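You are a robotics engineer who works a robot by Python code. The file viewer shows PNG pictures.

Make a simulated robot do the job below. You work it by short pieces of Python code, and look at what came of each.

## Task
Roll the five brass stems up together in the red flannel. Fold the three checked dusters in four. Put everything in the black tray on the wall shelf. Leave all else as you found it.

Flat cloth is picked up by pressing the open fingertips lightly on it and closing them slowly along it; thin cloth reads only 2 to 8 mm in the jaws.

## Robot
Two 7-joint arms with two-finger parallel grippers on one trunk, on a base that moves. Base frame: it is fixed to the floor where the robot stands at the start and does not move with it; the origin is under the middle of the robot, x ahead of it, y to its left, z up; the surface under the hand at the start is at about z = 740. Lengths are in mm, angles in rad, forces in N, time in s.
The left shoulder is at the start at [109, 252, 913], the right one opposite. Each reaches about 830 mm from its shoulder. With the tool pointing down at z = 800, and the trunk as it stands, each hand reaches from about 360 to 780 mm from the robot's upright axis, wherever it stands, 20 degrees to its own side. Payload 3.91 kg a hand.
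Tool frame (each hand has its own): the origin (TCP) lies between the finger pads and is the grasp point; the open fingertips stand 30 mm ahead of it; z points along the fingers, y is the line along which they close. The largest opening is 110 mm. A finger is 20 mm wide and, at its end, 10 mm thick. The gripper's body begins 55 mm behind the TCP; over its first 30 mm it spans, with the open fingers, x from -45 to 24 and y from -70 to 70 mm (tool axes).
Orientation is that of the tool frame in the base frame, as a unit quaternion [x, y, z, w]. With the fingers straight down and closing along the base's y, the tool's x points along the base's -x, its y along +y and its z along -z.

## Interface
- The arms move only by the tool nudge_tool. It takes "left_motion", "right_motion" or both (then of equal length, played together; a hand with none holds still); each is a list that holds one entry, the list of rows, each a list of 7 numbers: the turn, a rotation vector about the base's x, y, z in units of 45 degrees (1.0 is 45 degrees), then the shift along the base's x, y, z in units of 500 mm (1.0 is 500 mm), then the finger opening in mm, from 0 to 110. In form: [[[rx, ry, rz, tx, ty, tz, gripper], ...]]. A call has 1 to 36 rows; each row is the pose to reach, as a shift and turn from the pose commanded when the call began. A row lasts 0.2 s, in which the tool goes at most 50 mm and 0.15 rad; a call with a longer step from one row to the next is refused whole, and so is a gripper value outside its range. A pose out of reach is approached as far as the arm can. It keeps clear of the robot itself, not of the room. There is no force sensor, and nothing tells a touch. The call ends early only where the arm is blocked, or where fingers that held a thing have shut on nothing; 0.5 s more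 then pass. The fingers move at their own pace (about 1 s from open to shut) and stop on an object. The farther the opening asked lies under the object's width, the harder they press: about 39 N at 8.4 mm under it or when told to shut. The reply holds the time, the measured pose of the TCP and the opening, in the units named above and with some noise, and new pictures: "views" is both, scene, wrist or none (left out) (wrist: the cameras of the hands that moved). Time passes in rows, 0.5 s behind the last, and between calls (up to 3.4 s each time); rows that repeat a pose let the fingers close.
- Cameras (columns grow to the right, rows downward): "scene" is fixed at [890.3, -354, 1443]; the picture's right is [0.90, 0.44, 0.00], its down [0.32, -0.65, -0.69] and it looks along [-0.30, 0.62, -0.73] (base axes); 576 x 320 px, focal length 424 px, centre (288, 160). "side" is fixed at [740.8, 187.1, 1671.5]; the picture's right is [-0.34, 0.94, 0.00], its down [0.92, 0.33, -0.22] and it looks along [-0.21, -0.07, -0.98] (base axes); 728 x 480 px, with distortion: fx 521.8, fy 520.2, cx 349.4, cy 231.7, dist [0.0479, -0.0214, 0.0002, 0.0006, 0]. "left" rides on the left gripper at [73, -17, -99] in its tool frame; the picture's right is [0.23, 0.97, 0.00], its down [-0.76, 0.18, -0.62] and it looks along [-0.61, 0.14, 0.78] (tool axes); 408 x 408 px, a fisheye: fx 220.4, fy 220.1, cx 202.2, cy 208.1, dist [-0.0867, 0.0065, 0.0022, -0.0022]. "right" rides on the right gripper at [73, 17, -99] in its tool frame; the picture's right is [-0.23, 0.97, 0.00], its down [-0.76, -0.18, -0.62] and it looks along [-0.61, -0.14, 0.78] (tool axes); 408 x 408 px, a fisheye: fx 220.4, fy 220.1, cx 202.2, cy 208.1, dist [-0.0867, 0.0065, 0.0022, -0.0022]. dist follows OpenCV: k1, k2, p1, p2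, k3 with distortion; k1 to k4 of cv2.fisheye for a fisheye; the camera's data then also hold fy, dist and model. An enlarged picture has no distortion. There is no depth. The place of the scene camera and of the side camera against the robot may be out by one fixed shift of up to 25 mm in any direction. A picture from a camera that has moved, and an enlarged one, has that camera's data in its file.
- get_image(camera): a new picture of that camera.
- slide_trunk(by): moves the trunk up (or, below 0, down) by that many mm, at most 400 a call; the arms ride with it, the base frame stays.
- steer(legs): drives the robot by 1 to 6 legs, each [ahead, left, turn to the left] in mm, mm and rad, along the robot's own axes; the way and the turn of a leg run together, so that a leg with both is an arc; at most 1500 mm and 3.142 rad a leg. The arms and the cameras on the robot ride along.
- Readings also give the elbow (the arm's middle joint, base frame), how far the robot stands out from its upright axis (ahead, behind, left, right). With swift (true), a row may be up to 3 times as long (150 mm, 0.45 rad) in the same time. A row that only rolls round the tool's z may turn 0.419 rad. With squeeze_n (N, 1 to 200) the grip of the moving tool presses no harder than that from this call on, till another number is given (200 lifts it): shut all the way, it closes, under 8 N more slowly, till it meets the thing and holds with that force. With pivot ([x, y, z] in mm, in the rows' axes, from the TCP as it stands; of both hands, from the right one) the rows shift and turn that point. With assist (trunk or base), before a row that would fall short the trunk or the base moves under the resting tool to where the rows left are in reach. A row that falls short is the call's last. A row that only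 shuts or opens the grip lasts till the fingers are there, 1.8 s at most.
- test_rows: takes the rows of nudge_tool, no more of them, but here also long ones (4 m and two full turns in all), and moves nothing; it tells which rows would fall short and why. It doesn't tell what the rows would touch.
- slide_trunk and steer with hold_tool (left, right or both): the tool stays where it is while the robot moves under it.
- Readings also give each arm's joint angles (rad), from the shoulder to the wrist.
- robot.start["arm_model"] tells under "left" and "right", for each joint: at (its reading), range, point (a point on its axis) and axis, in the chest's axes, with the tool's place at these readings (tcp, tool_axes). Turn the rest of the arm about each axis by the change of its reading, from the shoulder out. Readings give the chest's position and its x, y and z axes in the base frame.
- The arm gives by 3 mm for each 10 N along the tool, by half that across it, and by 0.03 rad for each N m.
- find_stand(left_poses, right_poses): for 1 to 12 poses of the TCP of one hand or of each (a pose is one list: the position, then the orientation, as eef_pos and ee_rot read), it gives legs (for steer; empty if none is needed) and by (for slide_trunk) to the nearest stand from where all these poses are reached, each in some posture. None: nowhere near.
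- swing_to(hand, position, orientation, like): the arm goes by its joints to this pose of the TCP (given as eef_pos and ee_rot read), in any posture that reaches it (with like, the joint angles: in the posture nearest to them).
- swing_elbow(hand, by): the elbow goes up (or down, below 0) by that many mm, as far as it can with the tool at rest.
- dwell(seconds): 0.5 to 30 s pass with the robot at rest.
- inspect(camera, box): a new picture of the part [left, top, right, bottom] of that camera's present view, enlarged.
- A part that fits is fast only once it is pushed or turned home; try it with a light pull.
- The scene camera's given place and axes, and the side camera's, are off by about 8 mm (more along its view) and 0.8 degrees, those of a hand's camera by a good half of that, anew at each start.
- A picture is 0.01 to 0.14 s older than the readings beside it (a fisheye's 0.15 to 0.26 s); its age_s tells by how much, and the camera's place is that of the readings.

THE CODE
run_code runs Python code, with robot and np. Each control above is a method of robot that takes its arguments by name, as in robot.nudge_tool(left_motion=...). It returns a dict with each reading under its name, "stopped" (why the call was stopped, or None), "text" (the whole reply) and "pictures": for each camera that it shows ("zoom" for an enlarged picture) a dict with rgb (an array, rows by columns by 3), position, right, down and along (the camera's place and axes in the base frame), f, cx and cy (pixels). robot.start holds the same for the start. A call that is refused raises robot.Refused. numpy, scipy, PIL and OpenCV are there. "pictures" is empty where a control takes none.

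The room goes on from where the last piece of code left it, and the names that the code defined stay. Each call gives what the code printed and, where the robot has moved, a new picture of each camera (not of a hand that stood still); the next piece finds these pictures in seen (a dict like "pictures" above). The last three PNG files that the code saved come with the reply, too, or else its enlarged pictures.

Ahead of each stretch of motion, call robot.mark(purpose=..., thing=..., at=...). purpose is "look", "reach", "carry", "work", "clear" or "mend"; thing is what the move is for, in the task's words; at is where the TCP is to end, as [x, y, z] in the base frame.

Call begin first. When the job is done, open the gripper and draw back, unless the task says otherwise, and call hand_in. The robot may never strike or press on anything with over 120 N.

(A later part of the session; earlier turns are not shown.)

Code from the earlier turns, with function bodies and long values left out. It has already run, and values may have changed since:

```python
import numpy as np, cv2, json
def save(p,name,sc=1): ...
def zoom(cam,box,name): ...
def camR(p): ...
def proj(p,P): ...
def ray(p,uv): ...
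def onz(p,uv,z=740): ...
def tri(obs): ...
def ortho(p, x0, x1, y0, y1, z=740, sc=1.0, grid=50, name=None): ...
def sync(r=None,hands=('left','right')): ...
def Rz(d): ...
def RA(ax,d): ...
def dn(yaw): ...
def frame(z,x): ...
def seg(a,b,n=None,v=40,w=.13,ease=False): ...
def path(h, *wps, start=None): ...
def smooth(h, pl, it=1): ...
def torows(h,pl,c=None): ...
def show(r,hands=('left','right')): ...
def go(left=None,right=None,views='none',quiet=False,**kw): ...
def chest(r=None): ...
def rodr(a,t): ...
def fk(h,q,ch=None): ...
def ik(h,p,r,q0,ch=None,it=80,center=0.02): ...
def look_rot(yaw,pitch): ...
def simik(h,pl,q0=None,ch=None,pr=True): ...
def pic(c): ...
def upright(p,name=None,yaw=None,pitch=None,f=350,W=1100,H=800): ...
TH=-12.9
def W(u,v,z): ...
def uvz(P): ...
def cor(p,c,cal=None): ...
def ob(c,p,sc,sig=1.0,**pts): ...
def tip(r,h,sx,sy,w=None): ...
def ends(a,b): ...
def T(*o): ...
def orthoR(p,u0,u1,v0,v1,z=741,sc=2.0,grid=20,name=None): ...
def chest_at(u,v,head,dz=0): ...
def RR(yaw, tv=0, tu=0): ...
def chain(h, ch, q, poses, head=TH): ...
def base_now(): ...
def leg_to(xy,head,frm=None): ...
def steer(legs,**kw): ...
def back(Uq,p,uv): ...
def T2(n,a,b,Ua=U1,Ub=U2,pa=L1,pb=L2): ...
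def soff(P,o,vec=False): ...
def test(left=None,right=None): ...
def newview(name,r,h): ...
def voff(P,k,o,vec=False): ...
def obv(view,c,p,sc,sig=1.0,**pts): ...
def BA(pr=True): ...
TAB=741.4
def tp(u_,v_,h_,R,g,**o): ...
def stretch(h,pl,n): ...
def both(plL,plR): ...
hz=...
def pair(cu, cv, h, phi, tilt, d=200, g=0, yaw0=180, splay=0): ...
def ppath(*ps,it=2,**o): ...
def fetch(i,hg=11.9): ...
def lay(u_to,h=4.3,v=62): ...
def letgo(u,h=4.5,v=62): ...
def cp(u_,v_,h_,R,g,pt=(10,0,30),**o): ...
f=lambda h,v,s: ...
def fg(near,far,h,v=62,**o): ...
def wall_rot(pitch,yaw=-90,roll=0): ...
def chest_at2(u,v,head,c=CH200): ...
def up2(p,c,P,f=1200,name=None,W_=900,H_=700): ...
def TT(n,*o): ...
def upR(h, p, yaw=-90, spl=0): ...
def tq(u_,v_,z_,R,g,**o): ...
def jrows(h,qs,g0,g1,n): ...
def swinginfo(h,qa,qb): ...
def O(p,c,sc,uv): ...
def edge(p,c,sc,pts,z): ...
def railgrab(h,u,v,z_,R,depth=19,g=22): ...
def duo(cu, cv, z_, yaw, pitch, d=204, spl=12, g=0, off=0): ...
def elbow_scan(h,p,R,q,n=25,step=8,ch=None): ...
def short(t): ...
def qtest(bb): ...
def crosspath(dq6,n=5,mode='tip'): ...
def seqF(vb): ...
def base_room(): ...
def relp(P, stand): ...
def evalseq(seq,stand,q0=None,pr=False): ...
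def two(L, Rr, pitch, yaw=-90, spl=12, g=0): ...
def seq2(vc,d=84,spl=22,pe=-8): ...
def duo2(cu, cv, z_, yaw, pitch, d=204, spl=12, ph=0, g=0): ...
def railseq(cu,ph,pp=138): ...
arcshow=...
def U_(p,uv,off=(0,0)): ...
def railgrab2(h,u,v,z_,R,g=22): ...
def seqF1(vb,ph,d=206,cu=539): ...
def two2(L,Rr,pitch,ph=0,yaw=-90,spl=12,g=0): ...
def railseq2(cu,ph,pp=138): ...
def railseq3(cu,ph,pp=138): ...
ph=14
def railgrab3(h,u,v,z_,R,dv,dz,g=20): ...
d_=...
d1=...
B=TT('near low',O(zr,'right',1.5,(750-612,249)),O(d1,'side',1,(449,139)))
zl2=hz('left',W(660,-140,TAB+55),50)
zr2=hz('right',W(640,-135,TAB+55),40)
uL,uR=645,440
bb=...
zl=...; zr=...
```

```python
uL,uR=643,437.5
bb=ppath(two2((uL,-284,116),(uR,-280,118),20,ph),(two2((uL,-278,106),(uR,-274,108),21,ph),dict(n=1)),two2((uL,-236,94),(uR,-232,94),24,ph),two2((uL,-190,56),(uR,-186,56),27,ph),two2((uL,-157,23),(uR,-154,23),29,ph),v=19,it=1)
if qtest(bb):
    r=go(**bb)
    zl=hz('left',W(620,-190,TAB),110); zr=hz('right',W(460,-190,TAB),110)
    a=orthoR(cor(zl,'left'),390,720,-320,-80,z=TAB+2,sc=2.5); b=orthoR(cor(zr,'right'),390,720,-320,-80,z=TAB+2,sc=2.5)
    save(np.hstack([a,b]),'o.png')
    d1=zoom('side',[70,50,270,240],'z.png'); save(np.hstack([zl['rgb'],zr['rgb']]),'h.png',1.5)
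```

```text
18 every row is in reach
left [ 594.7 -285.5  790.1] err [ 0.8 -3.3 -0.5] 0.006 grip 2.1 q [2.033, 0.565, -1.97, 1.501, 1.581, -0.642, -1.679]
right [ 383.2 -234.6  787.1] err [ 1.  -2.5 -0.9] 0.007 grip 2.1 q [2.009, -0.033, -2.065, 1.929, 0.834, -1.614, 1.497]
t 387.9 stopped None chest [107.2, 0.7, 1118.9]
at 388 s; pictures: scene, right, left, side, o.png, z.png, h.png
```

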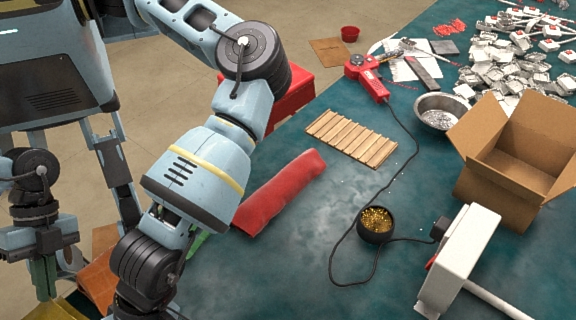

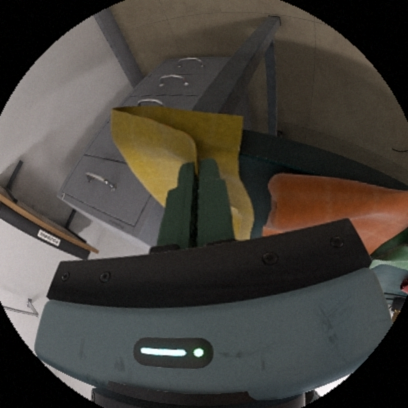

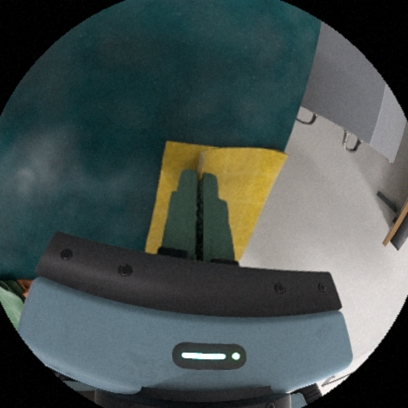

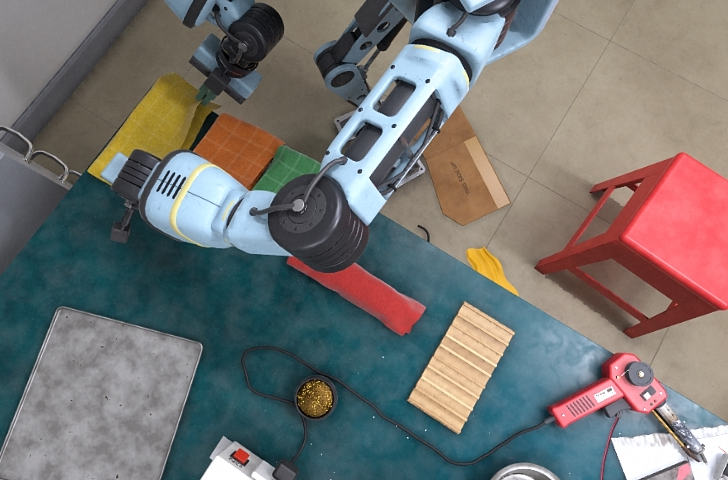

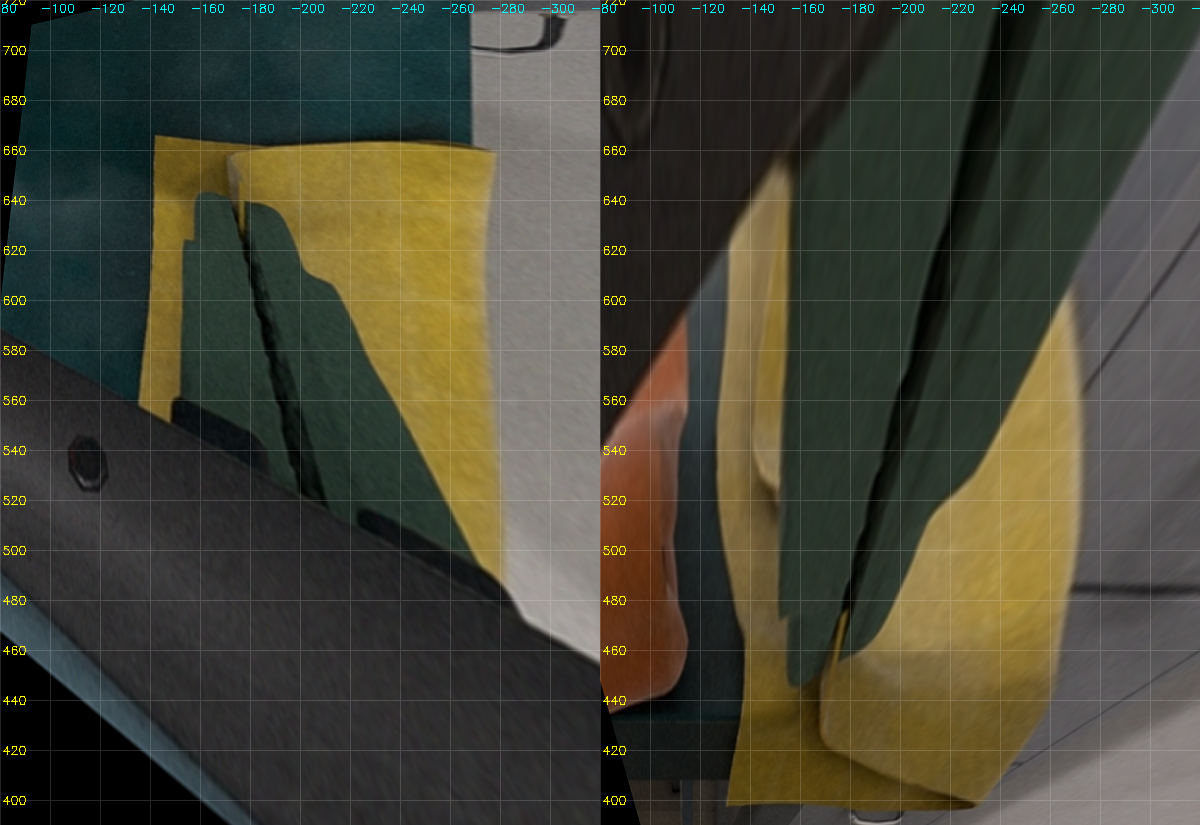

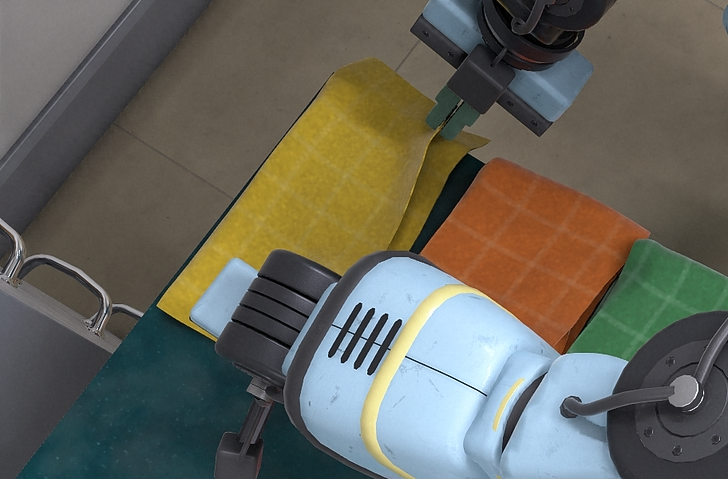

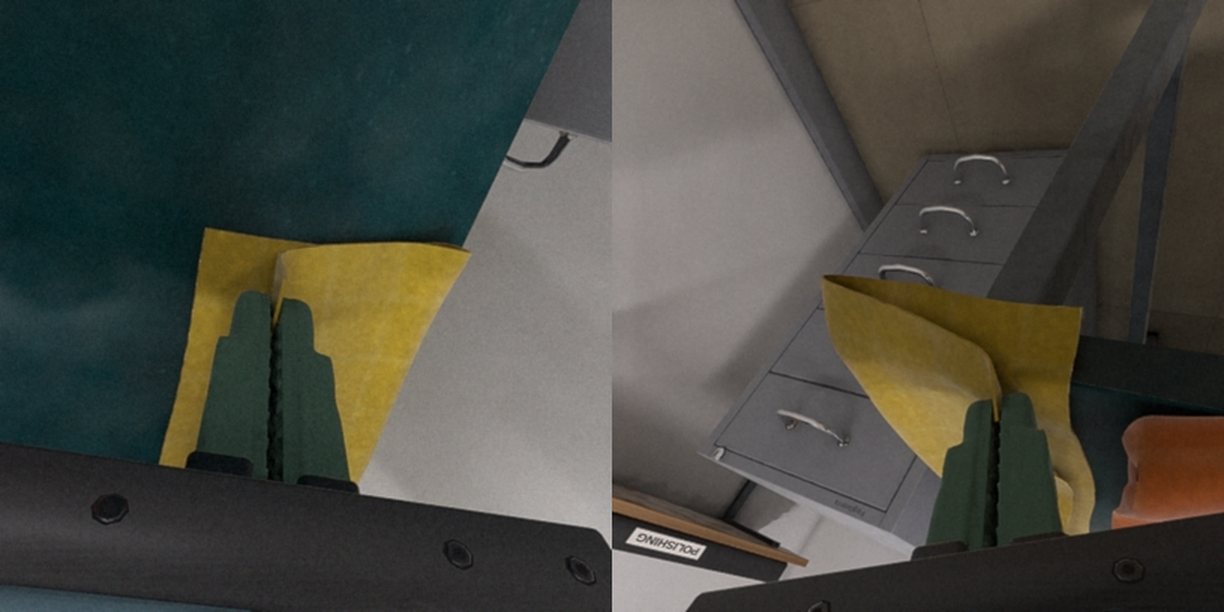

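```python
uL,uR=643.5,437
b1=ppath((two2((uL,-148,17.5),(uR,-146,17),27,ph),dict(n=2)),(two2((uL,-147,18),(uR,-145,17.5),27,ph,g=18),dict(n=2)),(two2((uL,-146,18.5),(uR,-144.5,18),27,ph,g=18),dict(n=1)),it=0)
r=go(**b1)
b2=ppath((two2((uL,-127,32),(uR-3,-133,36),27,ph,g=18),dict(n=3)),(two2((uL,-120,72),(uR-6,-124,74),28,ph,g=22),dict(n=2)),(two2((uL-10,-125,125),(uR-8,-130,120),34,ph,g=24),dict(n=2)),it=1)
robot.mark(purpose='clear',thing='yellow checked duster',at=b2['left'][-1][0].tolist())
if qtest(b2): r=go(**b2)
zl=hz('left',W(600,-200,TAB),90); zr=hz('right',W(480,-200,TAB),90)
a=orthoR(cor(zl,'left'),390,720,-320,-80,z=TAB+4,sc=2.5); b=orthoR(cor(zr,'right'),390,720,-320,-80,z=TAB+4,sc=2.5)
save(np.hstack([a,b]),'o.png'); save(np.hstack([zl['rgb'],zr['rgb']]),'h.png',1.5)
d1=zoom('side',[70,50,270,240],'z.png')
```

```text
left [ 597.2 -275.3  785.8] err [ 0.5 -2.8 -0.8] 0.003 grip 18.0 q [2.033, 0.579, -1.977, 1.51, 1.581, -0.665, -1.682]
right [ 384.  -227.2  782. ] err [ 0.4 -3.7 -1.4] 0.008 grip 18.0 q [2.0, -0.038, -2.07, 1.927, 0.824, -1.581, 1.515]
t 390.1 stopped None chest [107.1, 0.8, 1119.4]
7 every row is in reach
left [ 592.1 -249.6  891.2] err [-0.2 -2.9 -0.1] 0.007 grip 24.0 q [2.213, 0.766, -1.929, 1.766, 1.618, -0.703, -1.634]
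right [ 379.9 -207.5  883.4] err [ 0.2 -2.6 -0.4] 0.005 grip 24.0 q [2.231, -0.122, -1.929, 2.016, 1.096, -1.745, 1.504]
t 392.2 stopped None chest [107.2, 0.5, 1117.9]
at 392 s; pictures: scene, right, left, side, o.png, h.png, z.png
```

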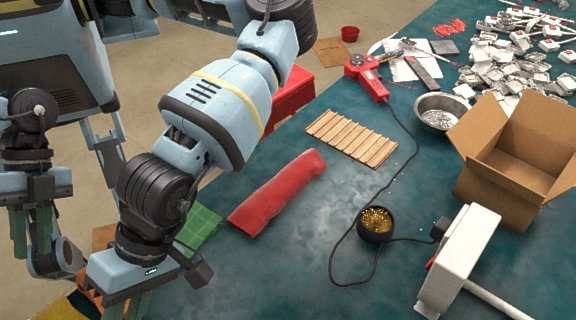

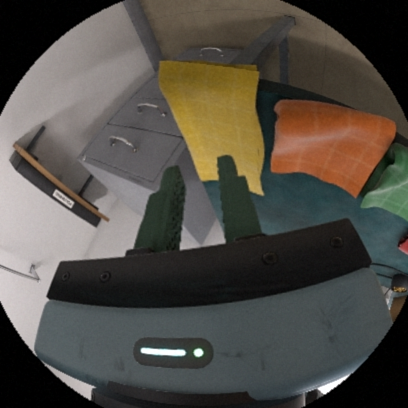

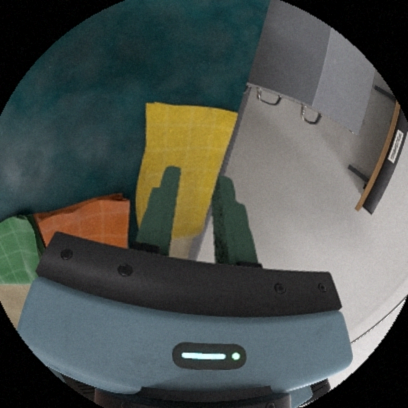

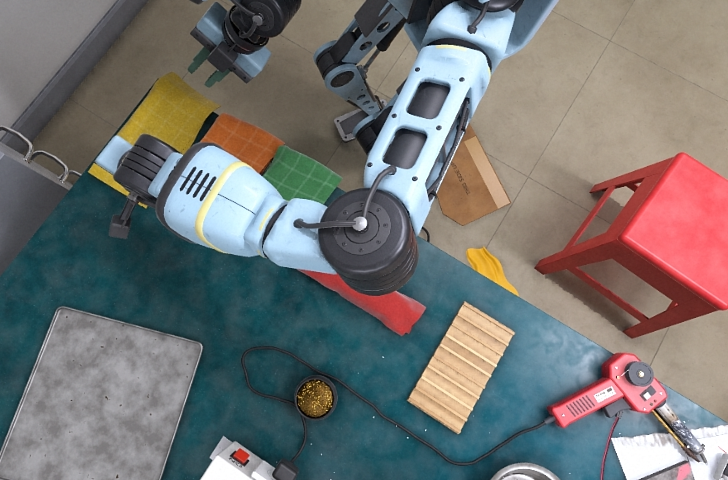

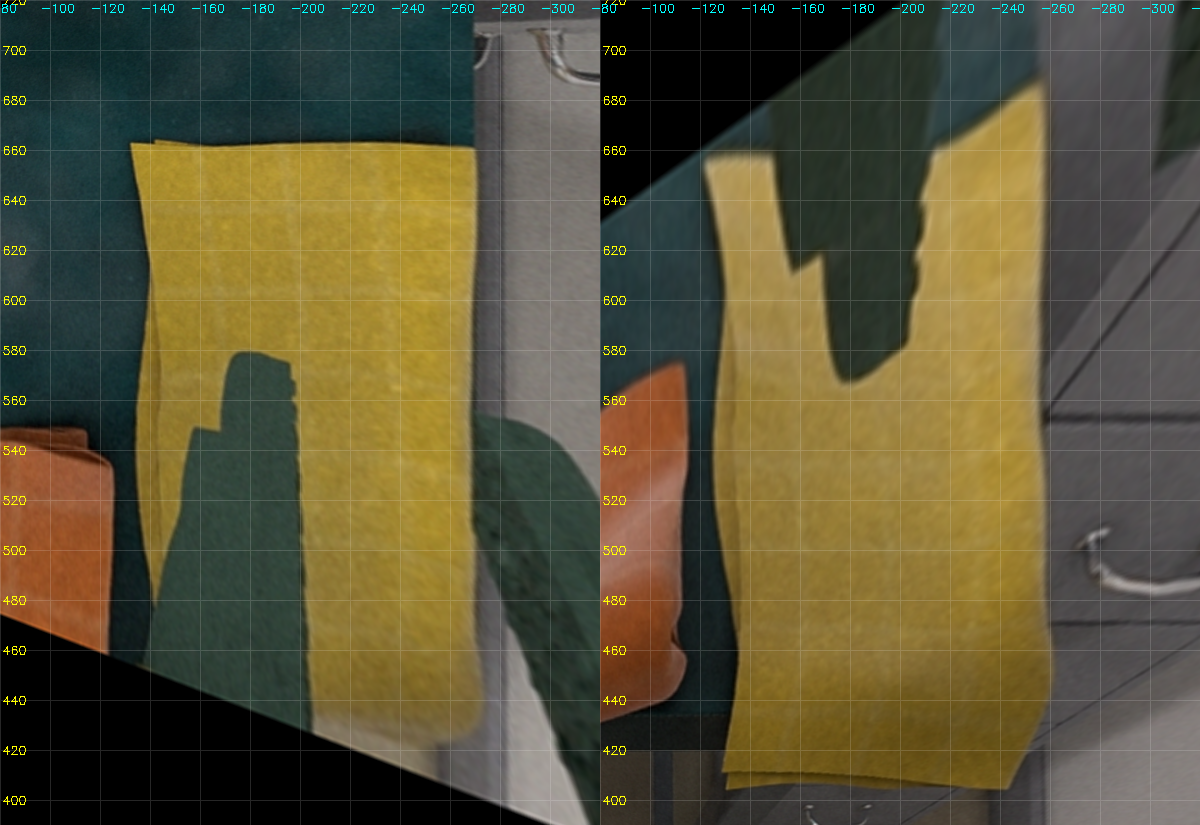

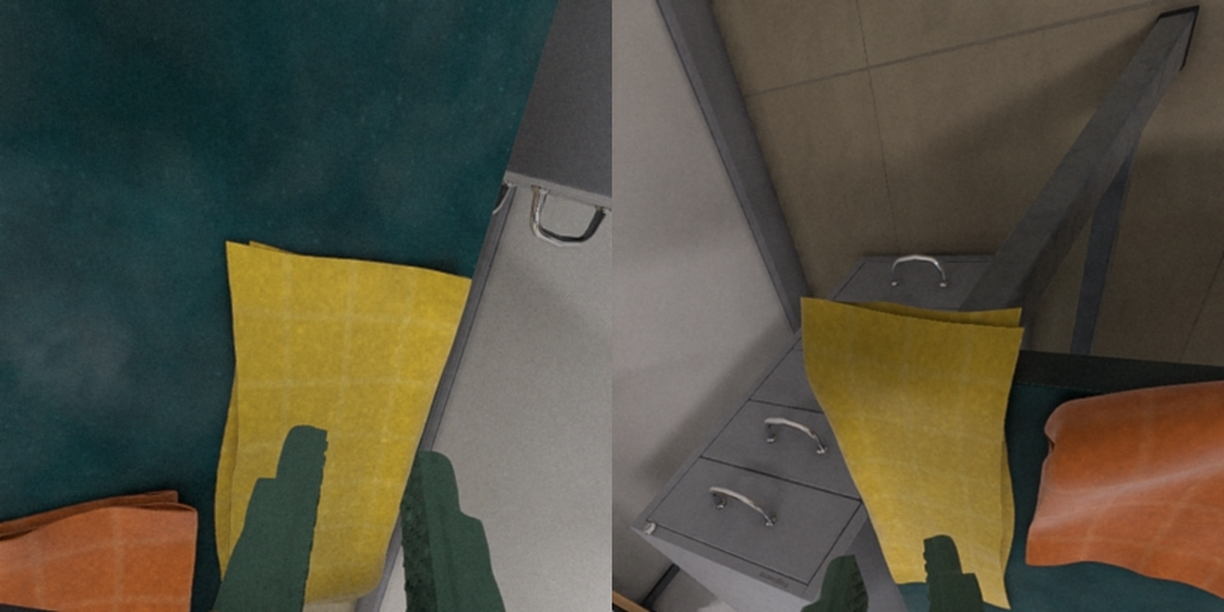

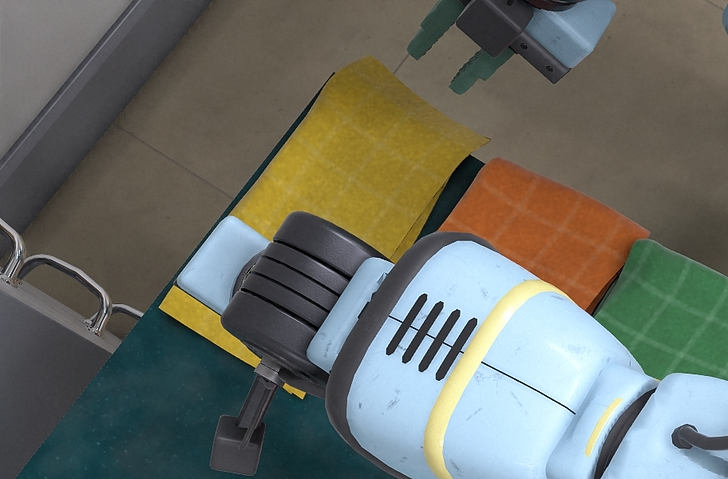

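```python
TT('open',O(d1,'side',1,(490,139)),O(zr,'right',1.5,(1022-612,309))); TT('crease',O(d1,'side',1,(377,57)),O(zr,'right',1.5,(802-612,297)))
robot.mark(purpose='reach',thing='yellow checked duster',at=W(365,-198,TAB).tolist())
lg=leg_to(W(-76,-190,0),TH); arcshow(lg)
r=steer([lg])
k=dict(d=84,spl=22); vc=-198
bb=ppath(duo(385,-165,TAB+66,-26,62,d=160,spl=17,g=46),duo(388,vc,TAB-3,0,90,g=64,**k),v=35,w=.13,it=3)
for h in bb: print(h,[ (uvz(p+R.apply([0,0,30]))-[0,0,TAB]).round().astype(int).tolist() for p,R,g in bb[h]])
if qtest(bb):
    r=go(**bb)
    zl=hz('left',W(425,vc+25,TAB-5),75); zr=hz('right',W(425,vc-25,TAB-5),75)
    a=up2(zl,'left',W(425,vc+25,TAB-5),f=700,W_=600,H_=500); b=up2(zr,'right',W(425,vc-25,TAB-5),f=700,W_=600,H_=500)
    save(np.hstack([a['rgb'],b['rgb']]),'h.png')
    d2=zoom('side',[70,20,280,230],'z.png')
    orthoR(cor(d2,'side'),350,700,-310,-60,z=TAB,sc=2.6,name='o.png');
```

```text
open [ 416.9 -138.4  724.3] [1.5, 1.5]
crease [ 410.3 -251.2  734.8] [0.7, 0.7]
[57. 57.] -30 [[633.0, -111.0], [417.0, -117.0], [574.0, 288.0], [309.0, -306.0]]
[20. 13.] -24 [[611.0, -93.0], [396.0, -122.0], [510.0, 298.0], [309.0, -320.0]]
[-12. -33.] -18 [[587.0, -77.0], [376.0, -128.0], [446.0, 301.0], [311.0, -335.0]]
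[-39. -83.] -12 [[561.0, -63.0], [357.0, -137.0], [381.0, 297.0], [314.0, -349.0]]
[ -60. -136.] -6 [[534.0, -53.0], [339.0, -147.0], [317.0, 287.0], [318.0, -363.0]]
[ -76. -190.] 0 [[506.0, -45.0], [322.0, -159.0], [255.0, 270.0], [324.0, -376.0]]
base [ -71.5 -198.1    0. ] room head 0.4 stopped None [620.0, 300.0, 540.0, 310.0]
left [504.4 -45.7 890.9] 24.0
right [ 321.8 -160.5  882.8] 24.0
left [[498, -66, 114], [483, -72, 104], [467, -77, 95], [452, -83, 85], [437, -89, 75], [425, -96, 65], [417, -105, 54], [411, -115, 43], [405, -125, 31], [400, -136, 20], [394, -146, 8], [388, -156, -3]]
right [[342, -179, 110], [344, -191, 101], [346, -203, 92], [347, -214, 84], [349, -225, 74], [353, -233, 64], [358, -236, 54], [364, -238, 43], [371, -239, 32], [377, -239, 20], [383, -240, 9], [388, -240, -3]]
12 every row is in reach
left [ 318.3 -221.7  738.3] err [-0.5 -0.2 -0.1] 0.003 grip 63.9 q [0.621, 0.497, -1.124, 1.843, -1.407, -0.74, 0.199]
right [ 294.9 -325.9  738.5] err [-0.1 -0.6  0.1] 0.004 grip 63.9 q [1.712, 0.206, -2.559, 1.859, -0.707, -1.773, 0.775]
t 398.3 stopped None chest [-63.3, -186.9, 1117.6]
at 398 s; pictures: scene, right, left, side, h.png, z.png, o.png
```

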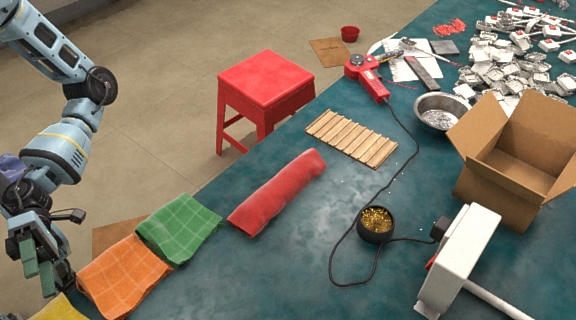

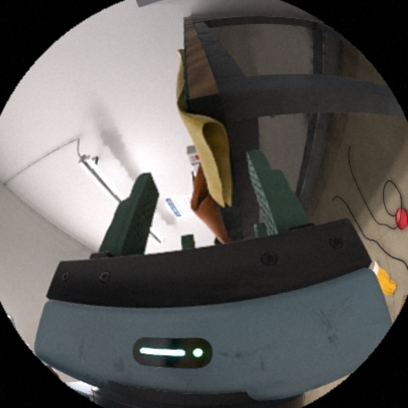

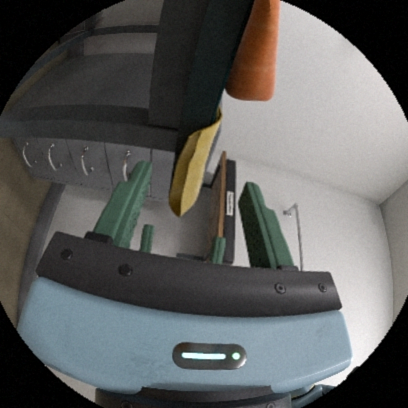

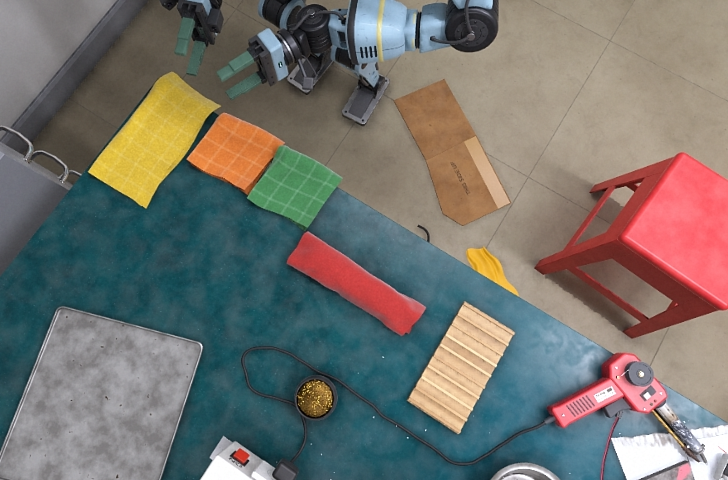

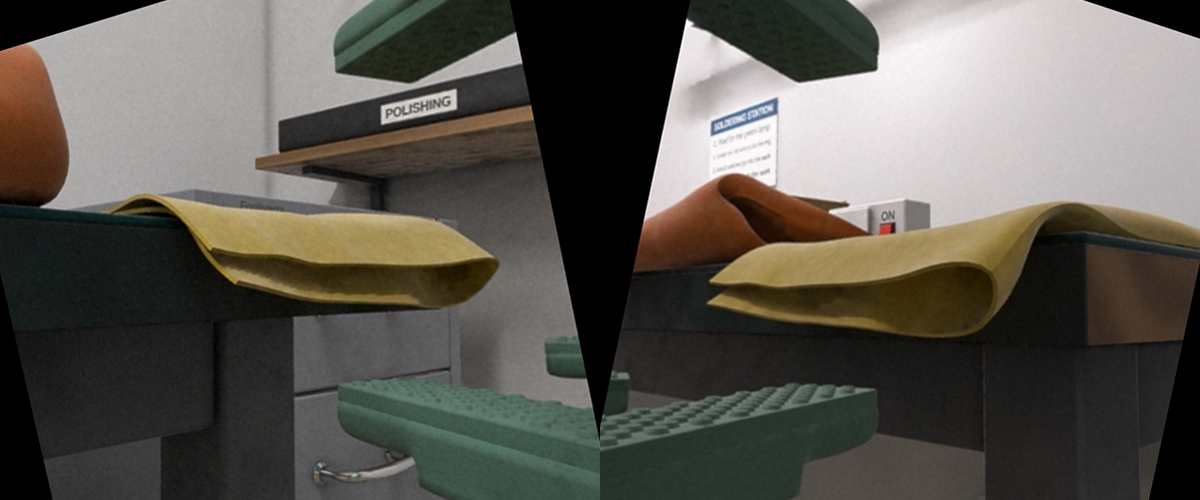

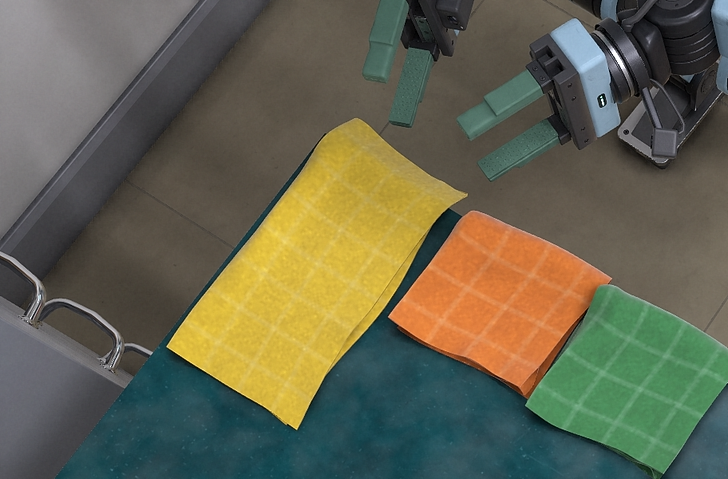

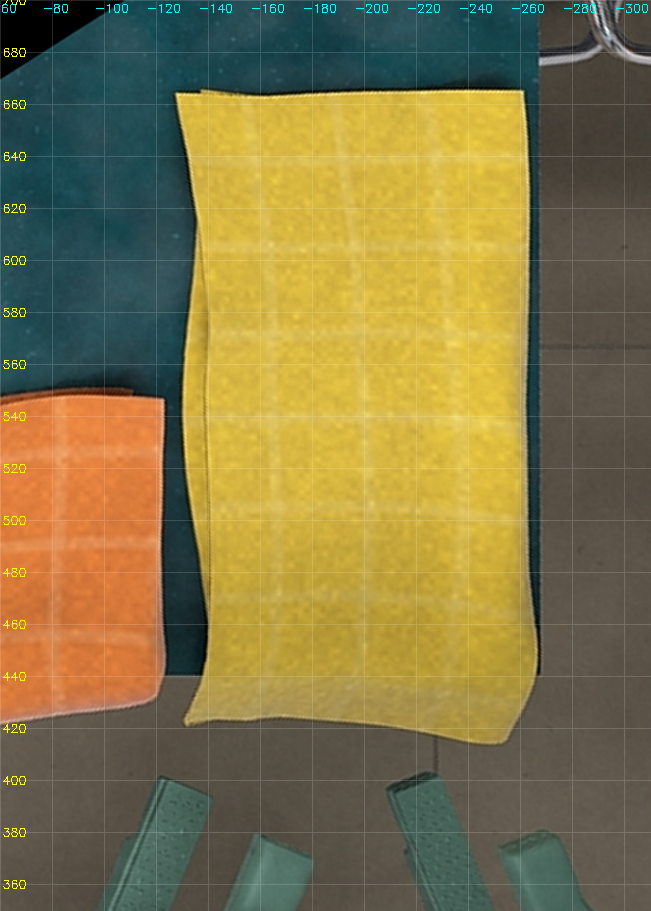

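```python
vc=-200
bb=ppath((duo(425,vc,TAB-3,0,90,g=64,**k),dict(n=2)),(duo(434.5,vc,TAB-3,0,90,g=58,**k),dict(n=1)),(duo(435,vc,TAB+3,0,90,g=0,**k),dict(n=5)),(duo(435,vc,TAB+3.5,0,90,g=0,**k),dict(n=1)),it=0)
robot.mark(purpose='reach',thing='yellow checked duster',at=bb['left'][-1][0].tolist())
r=go(**bb)
zl=hz('left',W(430,vc+35,TAB+3),60); zr=hz('right',W(430,vc-35,TAB+3),60)
a=up2(zl,'left',W(430,vc+35,TAB+3),f=800,W_=600,H_=400); b=up2(zr,'right',W(430,vc-35,TAB+3),f=800,W_=600,H_=400)
save(np.hstack([a['rgb'],b['rgb']]),'h.png')
d2=zoom('side',[110,30,270,170],'z.png')
```

```text
left [ 364.3 -233.6  744.5] err [ 0.2  0.4 -0.4] 0.004 grip 2.7 q [0.712, 0.463, -1.089, 1.77, -1.321, -0.677, 0.18]
right [ 340.7 -337.6  745.1] err [0.3 0.2 0.2] 0.004 grip 2.7 q [1.578, 0.415, -2.234, 1.784, -0.876, -1.456, 0.628]
t 400.6 stopped None chest [-63.2, -186.8, 1117.9]
at 401 s; pictures: scene, right, left, side, h.png, z.png
```

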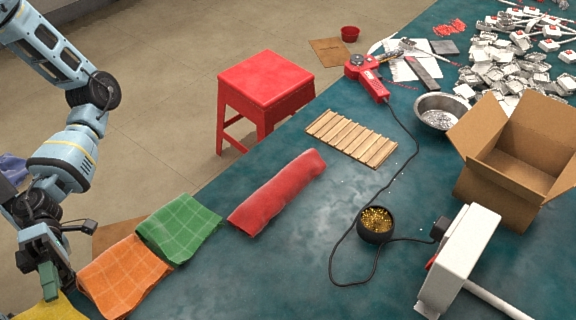

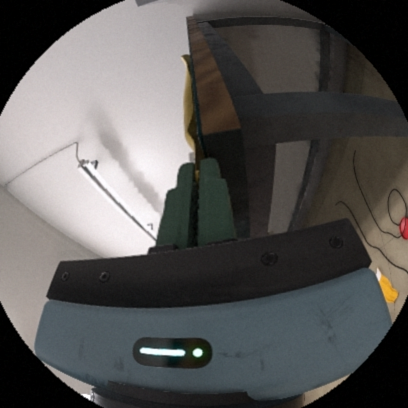

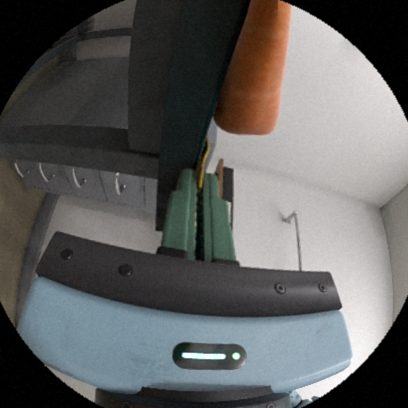

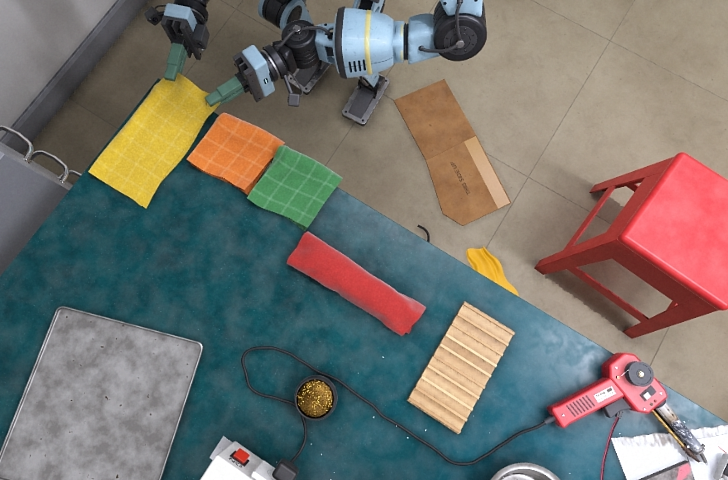

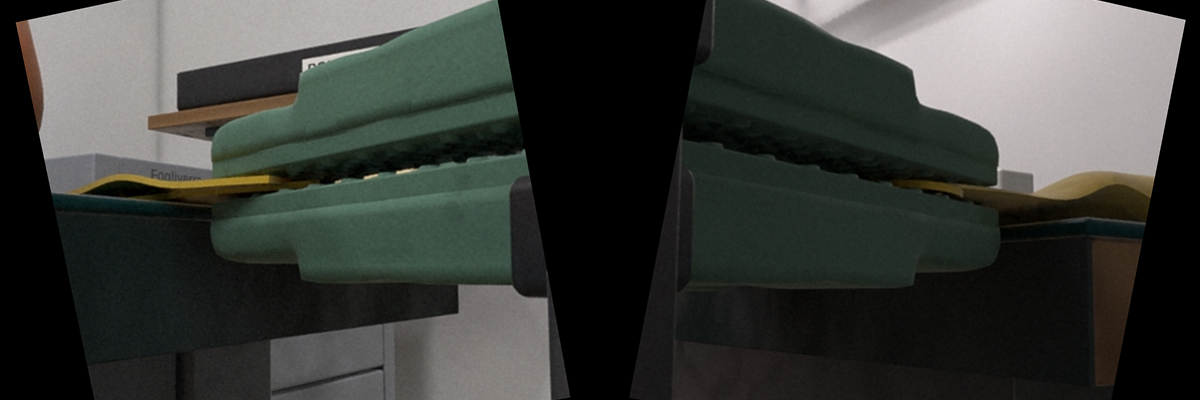

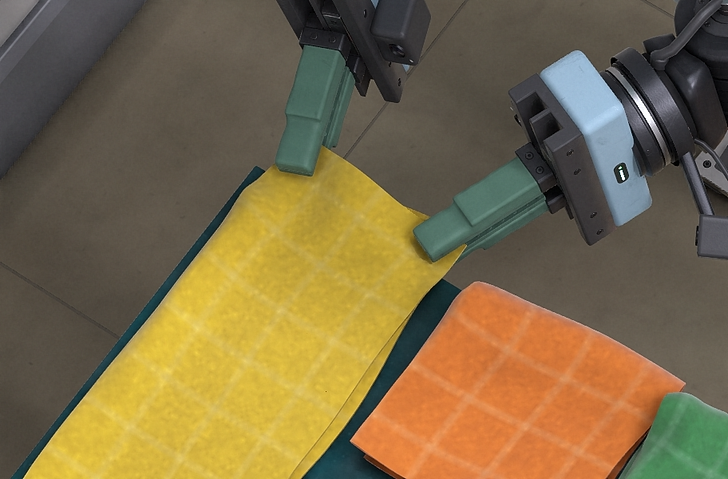

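```python
vc=-199
bb=ppath(duo(416,vc,TAB+16,0,83,**k),duo(385,vc,TAB+45,0,68,**k),duo(355,vc,TAB+92,0,46,**k),duo(349,vc,TAB+110,0,39,**k),duo(385,vc,TAB+114,0,24,**k),duo(445,vc+1,TAB+88,0,8,**k),duo(494,vc+2,TAB+42,0,-5,**k),v=22,w=.1,it=1)
robot.mark(purpose='work',thing='yellow checked duster',at=bb['left'][-1][0].tolist())
if qtest(bb):
    r=go(**bb)
    d2=zoom('side',[100,40,270,210],'z.png')
    zl=hz('left',W(500,-165,TAB+5),100); zr=hz('right',W(500,-235,TAB+5),100)
    a=orthoR(cor(zl,'left'),390,600,-295,-95,z=TAB+4,sc=3); b=orthoR(cor(zr,'right'),390,600,-295,-95,z=TAB+4,sc=3)
    save(np.hstack([a,b]),'o.png'); save(np.hstack([zl['rgb'],zr['rgb']]),'h.png',1.5)
```

```text
22 every row is in reach
left [ 451.8 -250.7  811. ] err [-0.   0.3 -0.1] 0.003 grip 2.7 q [1.374, 0.166, -0.707, 1.306, 1.014, -1.716, -0.82]
right [ 428.3 -354.1  811. ] err [ 0.3  0.6 -0.1] 0.004 grip 2.7 q [1.911, 0.401, -1.674, 1.326, 1.78, -1.115, -0.71]
t 405.5 stopped None chest [-63.2, -186.8, 1117.3]
at 405 s; pictures: scene, right, left, side, z.png, o.png, h.png
```

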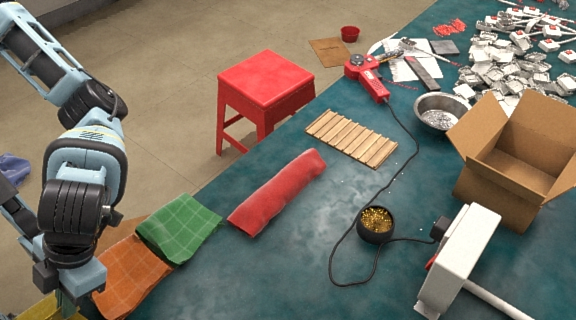

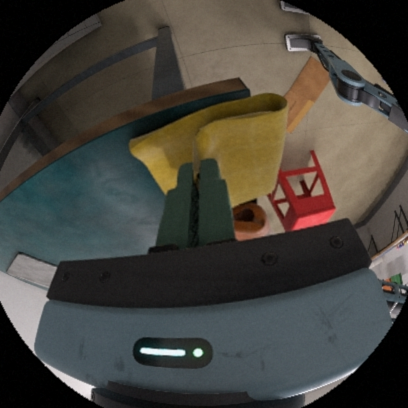

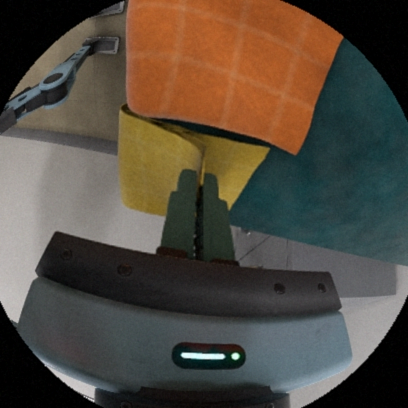

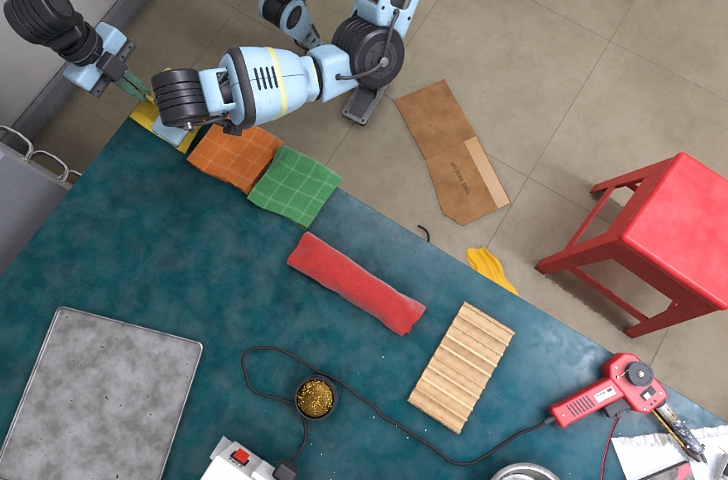

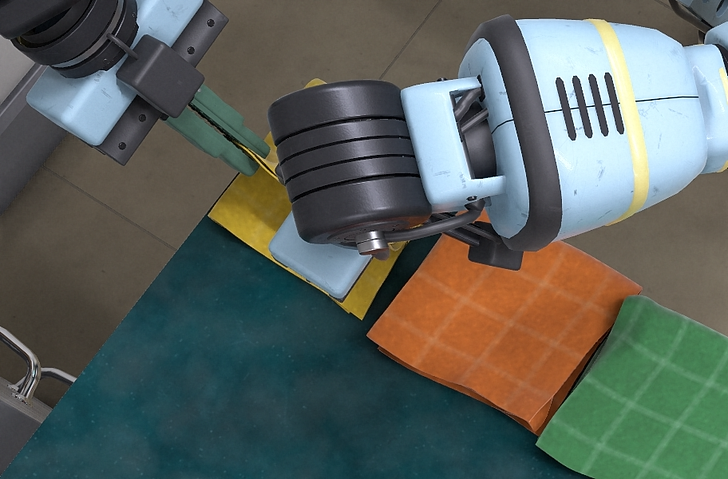

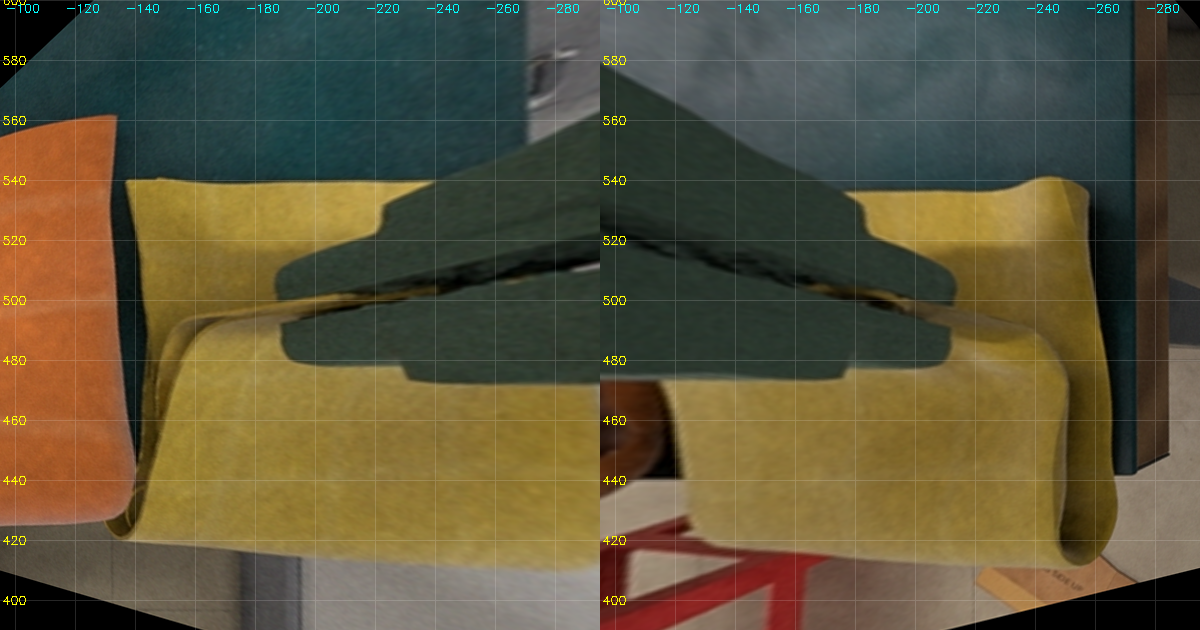

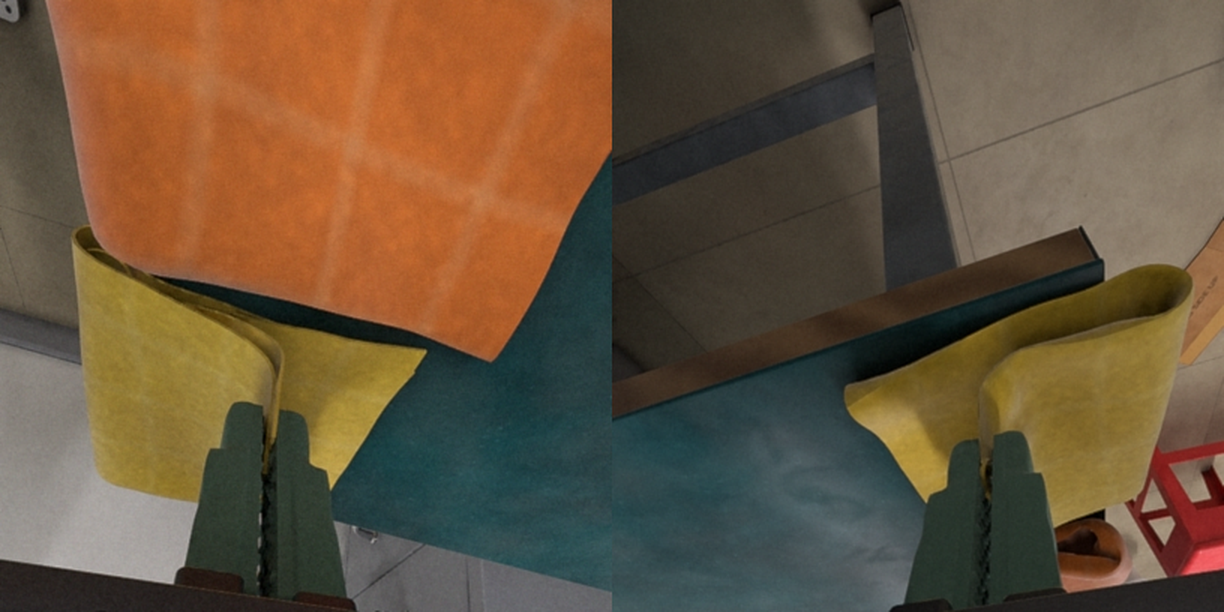

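```python
vc=-199
b1=ppath((duo(506,vc,TAB+28,-3,-7,**k),dict(n=1)),(duo(513,vc,TAB+19,-4,-9,**k),dict(n=2)),(duo(514,vc,TAB+19,-4,-9,g=26,**k),dict(n=2)),(duo(515,vc,TAB+20,-4,-9,g=26,**k),dict(n=1)),it=0)
if qtest(b1):
    r=go(**b1)
    b2=ppath((duo(531,vc-1,TAB+27,-4,-7,g=26,**k),dict(n=2)),(duo(535,vc-3,TAB+62,-2,2,g=26,d=104,spl=20),dict(n=2)),(duo(505,vc+15,TAB+105,0,22,g=34,d=160,spl=15),dict(n=3)),it=1)
    robot.mark(purpose='clear',thing='yellow checked duster',at=b2['left'][-1][0].tolist())
    if qtest(b2): r=go(**b2)
    zl=hz('left',W(480,-199,TAB+5),80); zr=hz('right',W(480,-199,TAB+5),80)
    a=orthoR(cor(zl,'left'),390,600,-295,-95,z=TAB+8,sc=3); b=orthoR(cor(zr,'right'),390,600,-295,-95,z=TAB+8,sc=3)
    save(np.hstack([a,b]),'o.png'); save(np.hstack([zl['rgb'],zr['rgb']]),'h.png',1.5)
    d2=zoom('side',[100,40,360,240],'z.png')
```

```text
6 every row is in reach
left [ 477.2 -259.3  788.5] err [-0.  -0.  -0.4] 0.001 grip 25.5 q [1.471, 0.079, -0.728, 0.979, 1.044, -1.686, -1.019]
right [ 446.1 -360.9  788.7] err [-0.2  0.3 -0.2] 0.005 grip 25.8 q [1.876, 0.332, -1.679, 1.141, 1.85, -1.143, -0.761]
t 407.2 stopped None chest [-63.1, -186.9, 1117.4]
7 every row is in reach
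left [ 460.  -203.7  873.5] err [-0.2  0.4  0.2] 0.006 grip 33.9 q [1.33, 0.374, -0.749, 1.796, 0.764, -1.653, -0.735]
right [ 420.9 -375.3  873.7] err [-0.1 -0.1  0.4] 0.002 grip 34.8 q [2.14, 0.545, -1.838, 1.785, 1.248, -0.97, -0.244]
t 409.4 stopped None chest [-63.2, -187.0, 1116.8]
at 409 s; pictures: scene, right, left, side, o.png, h.png, z.png
```

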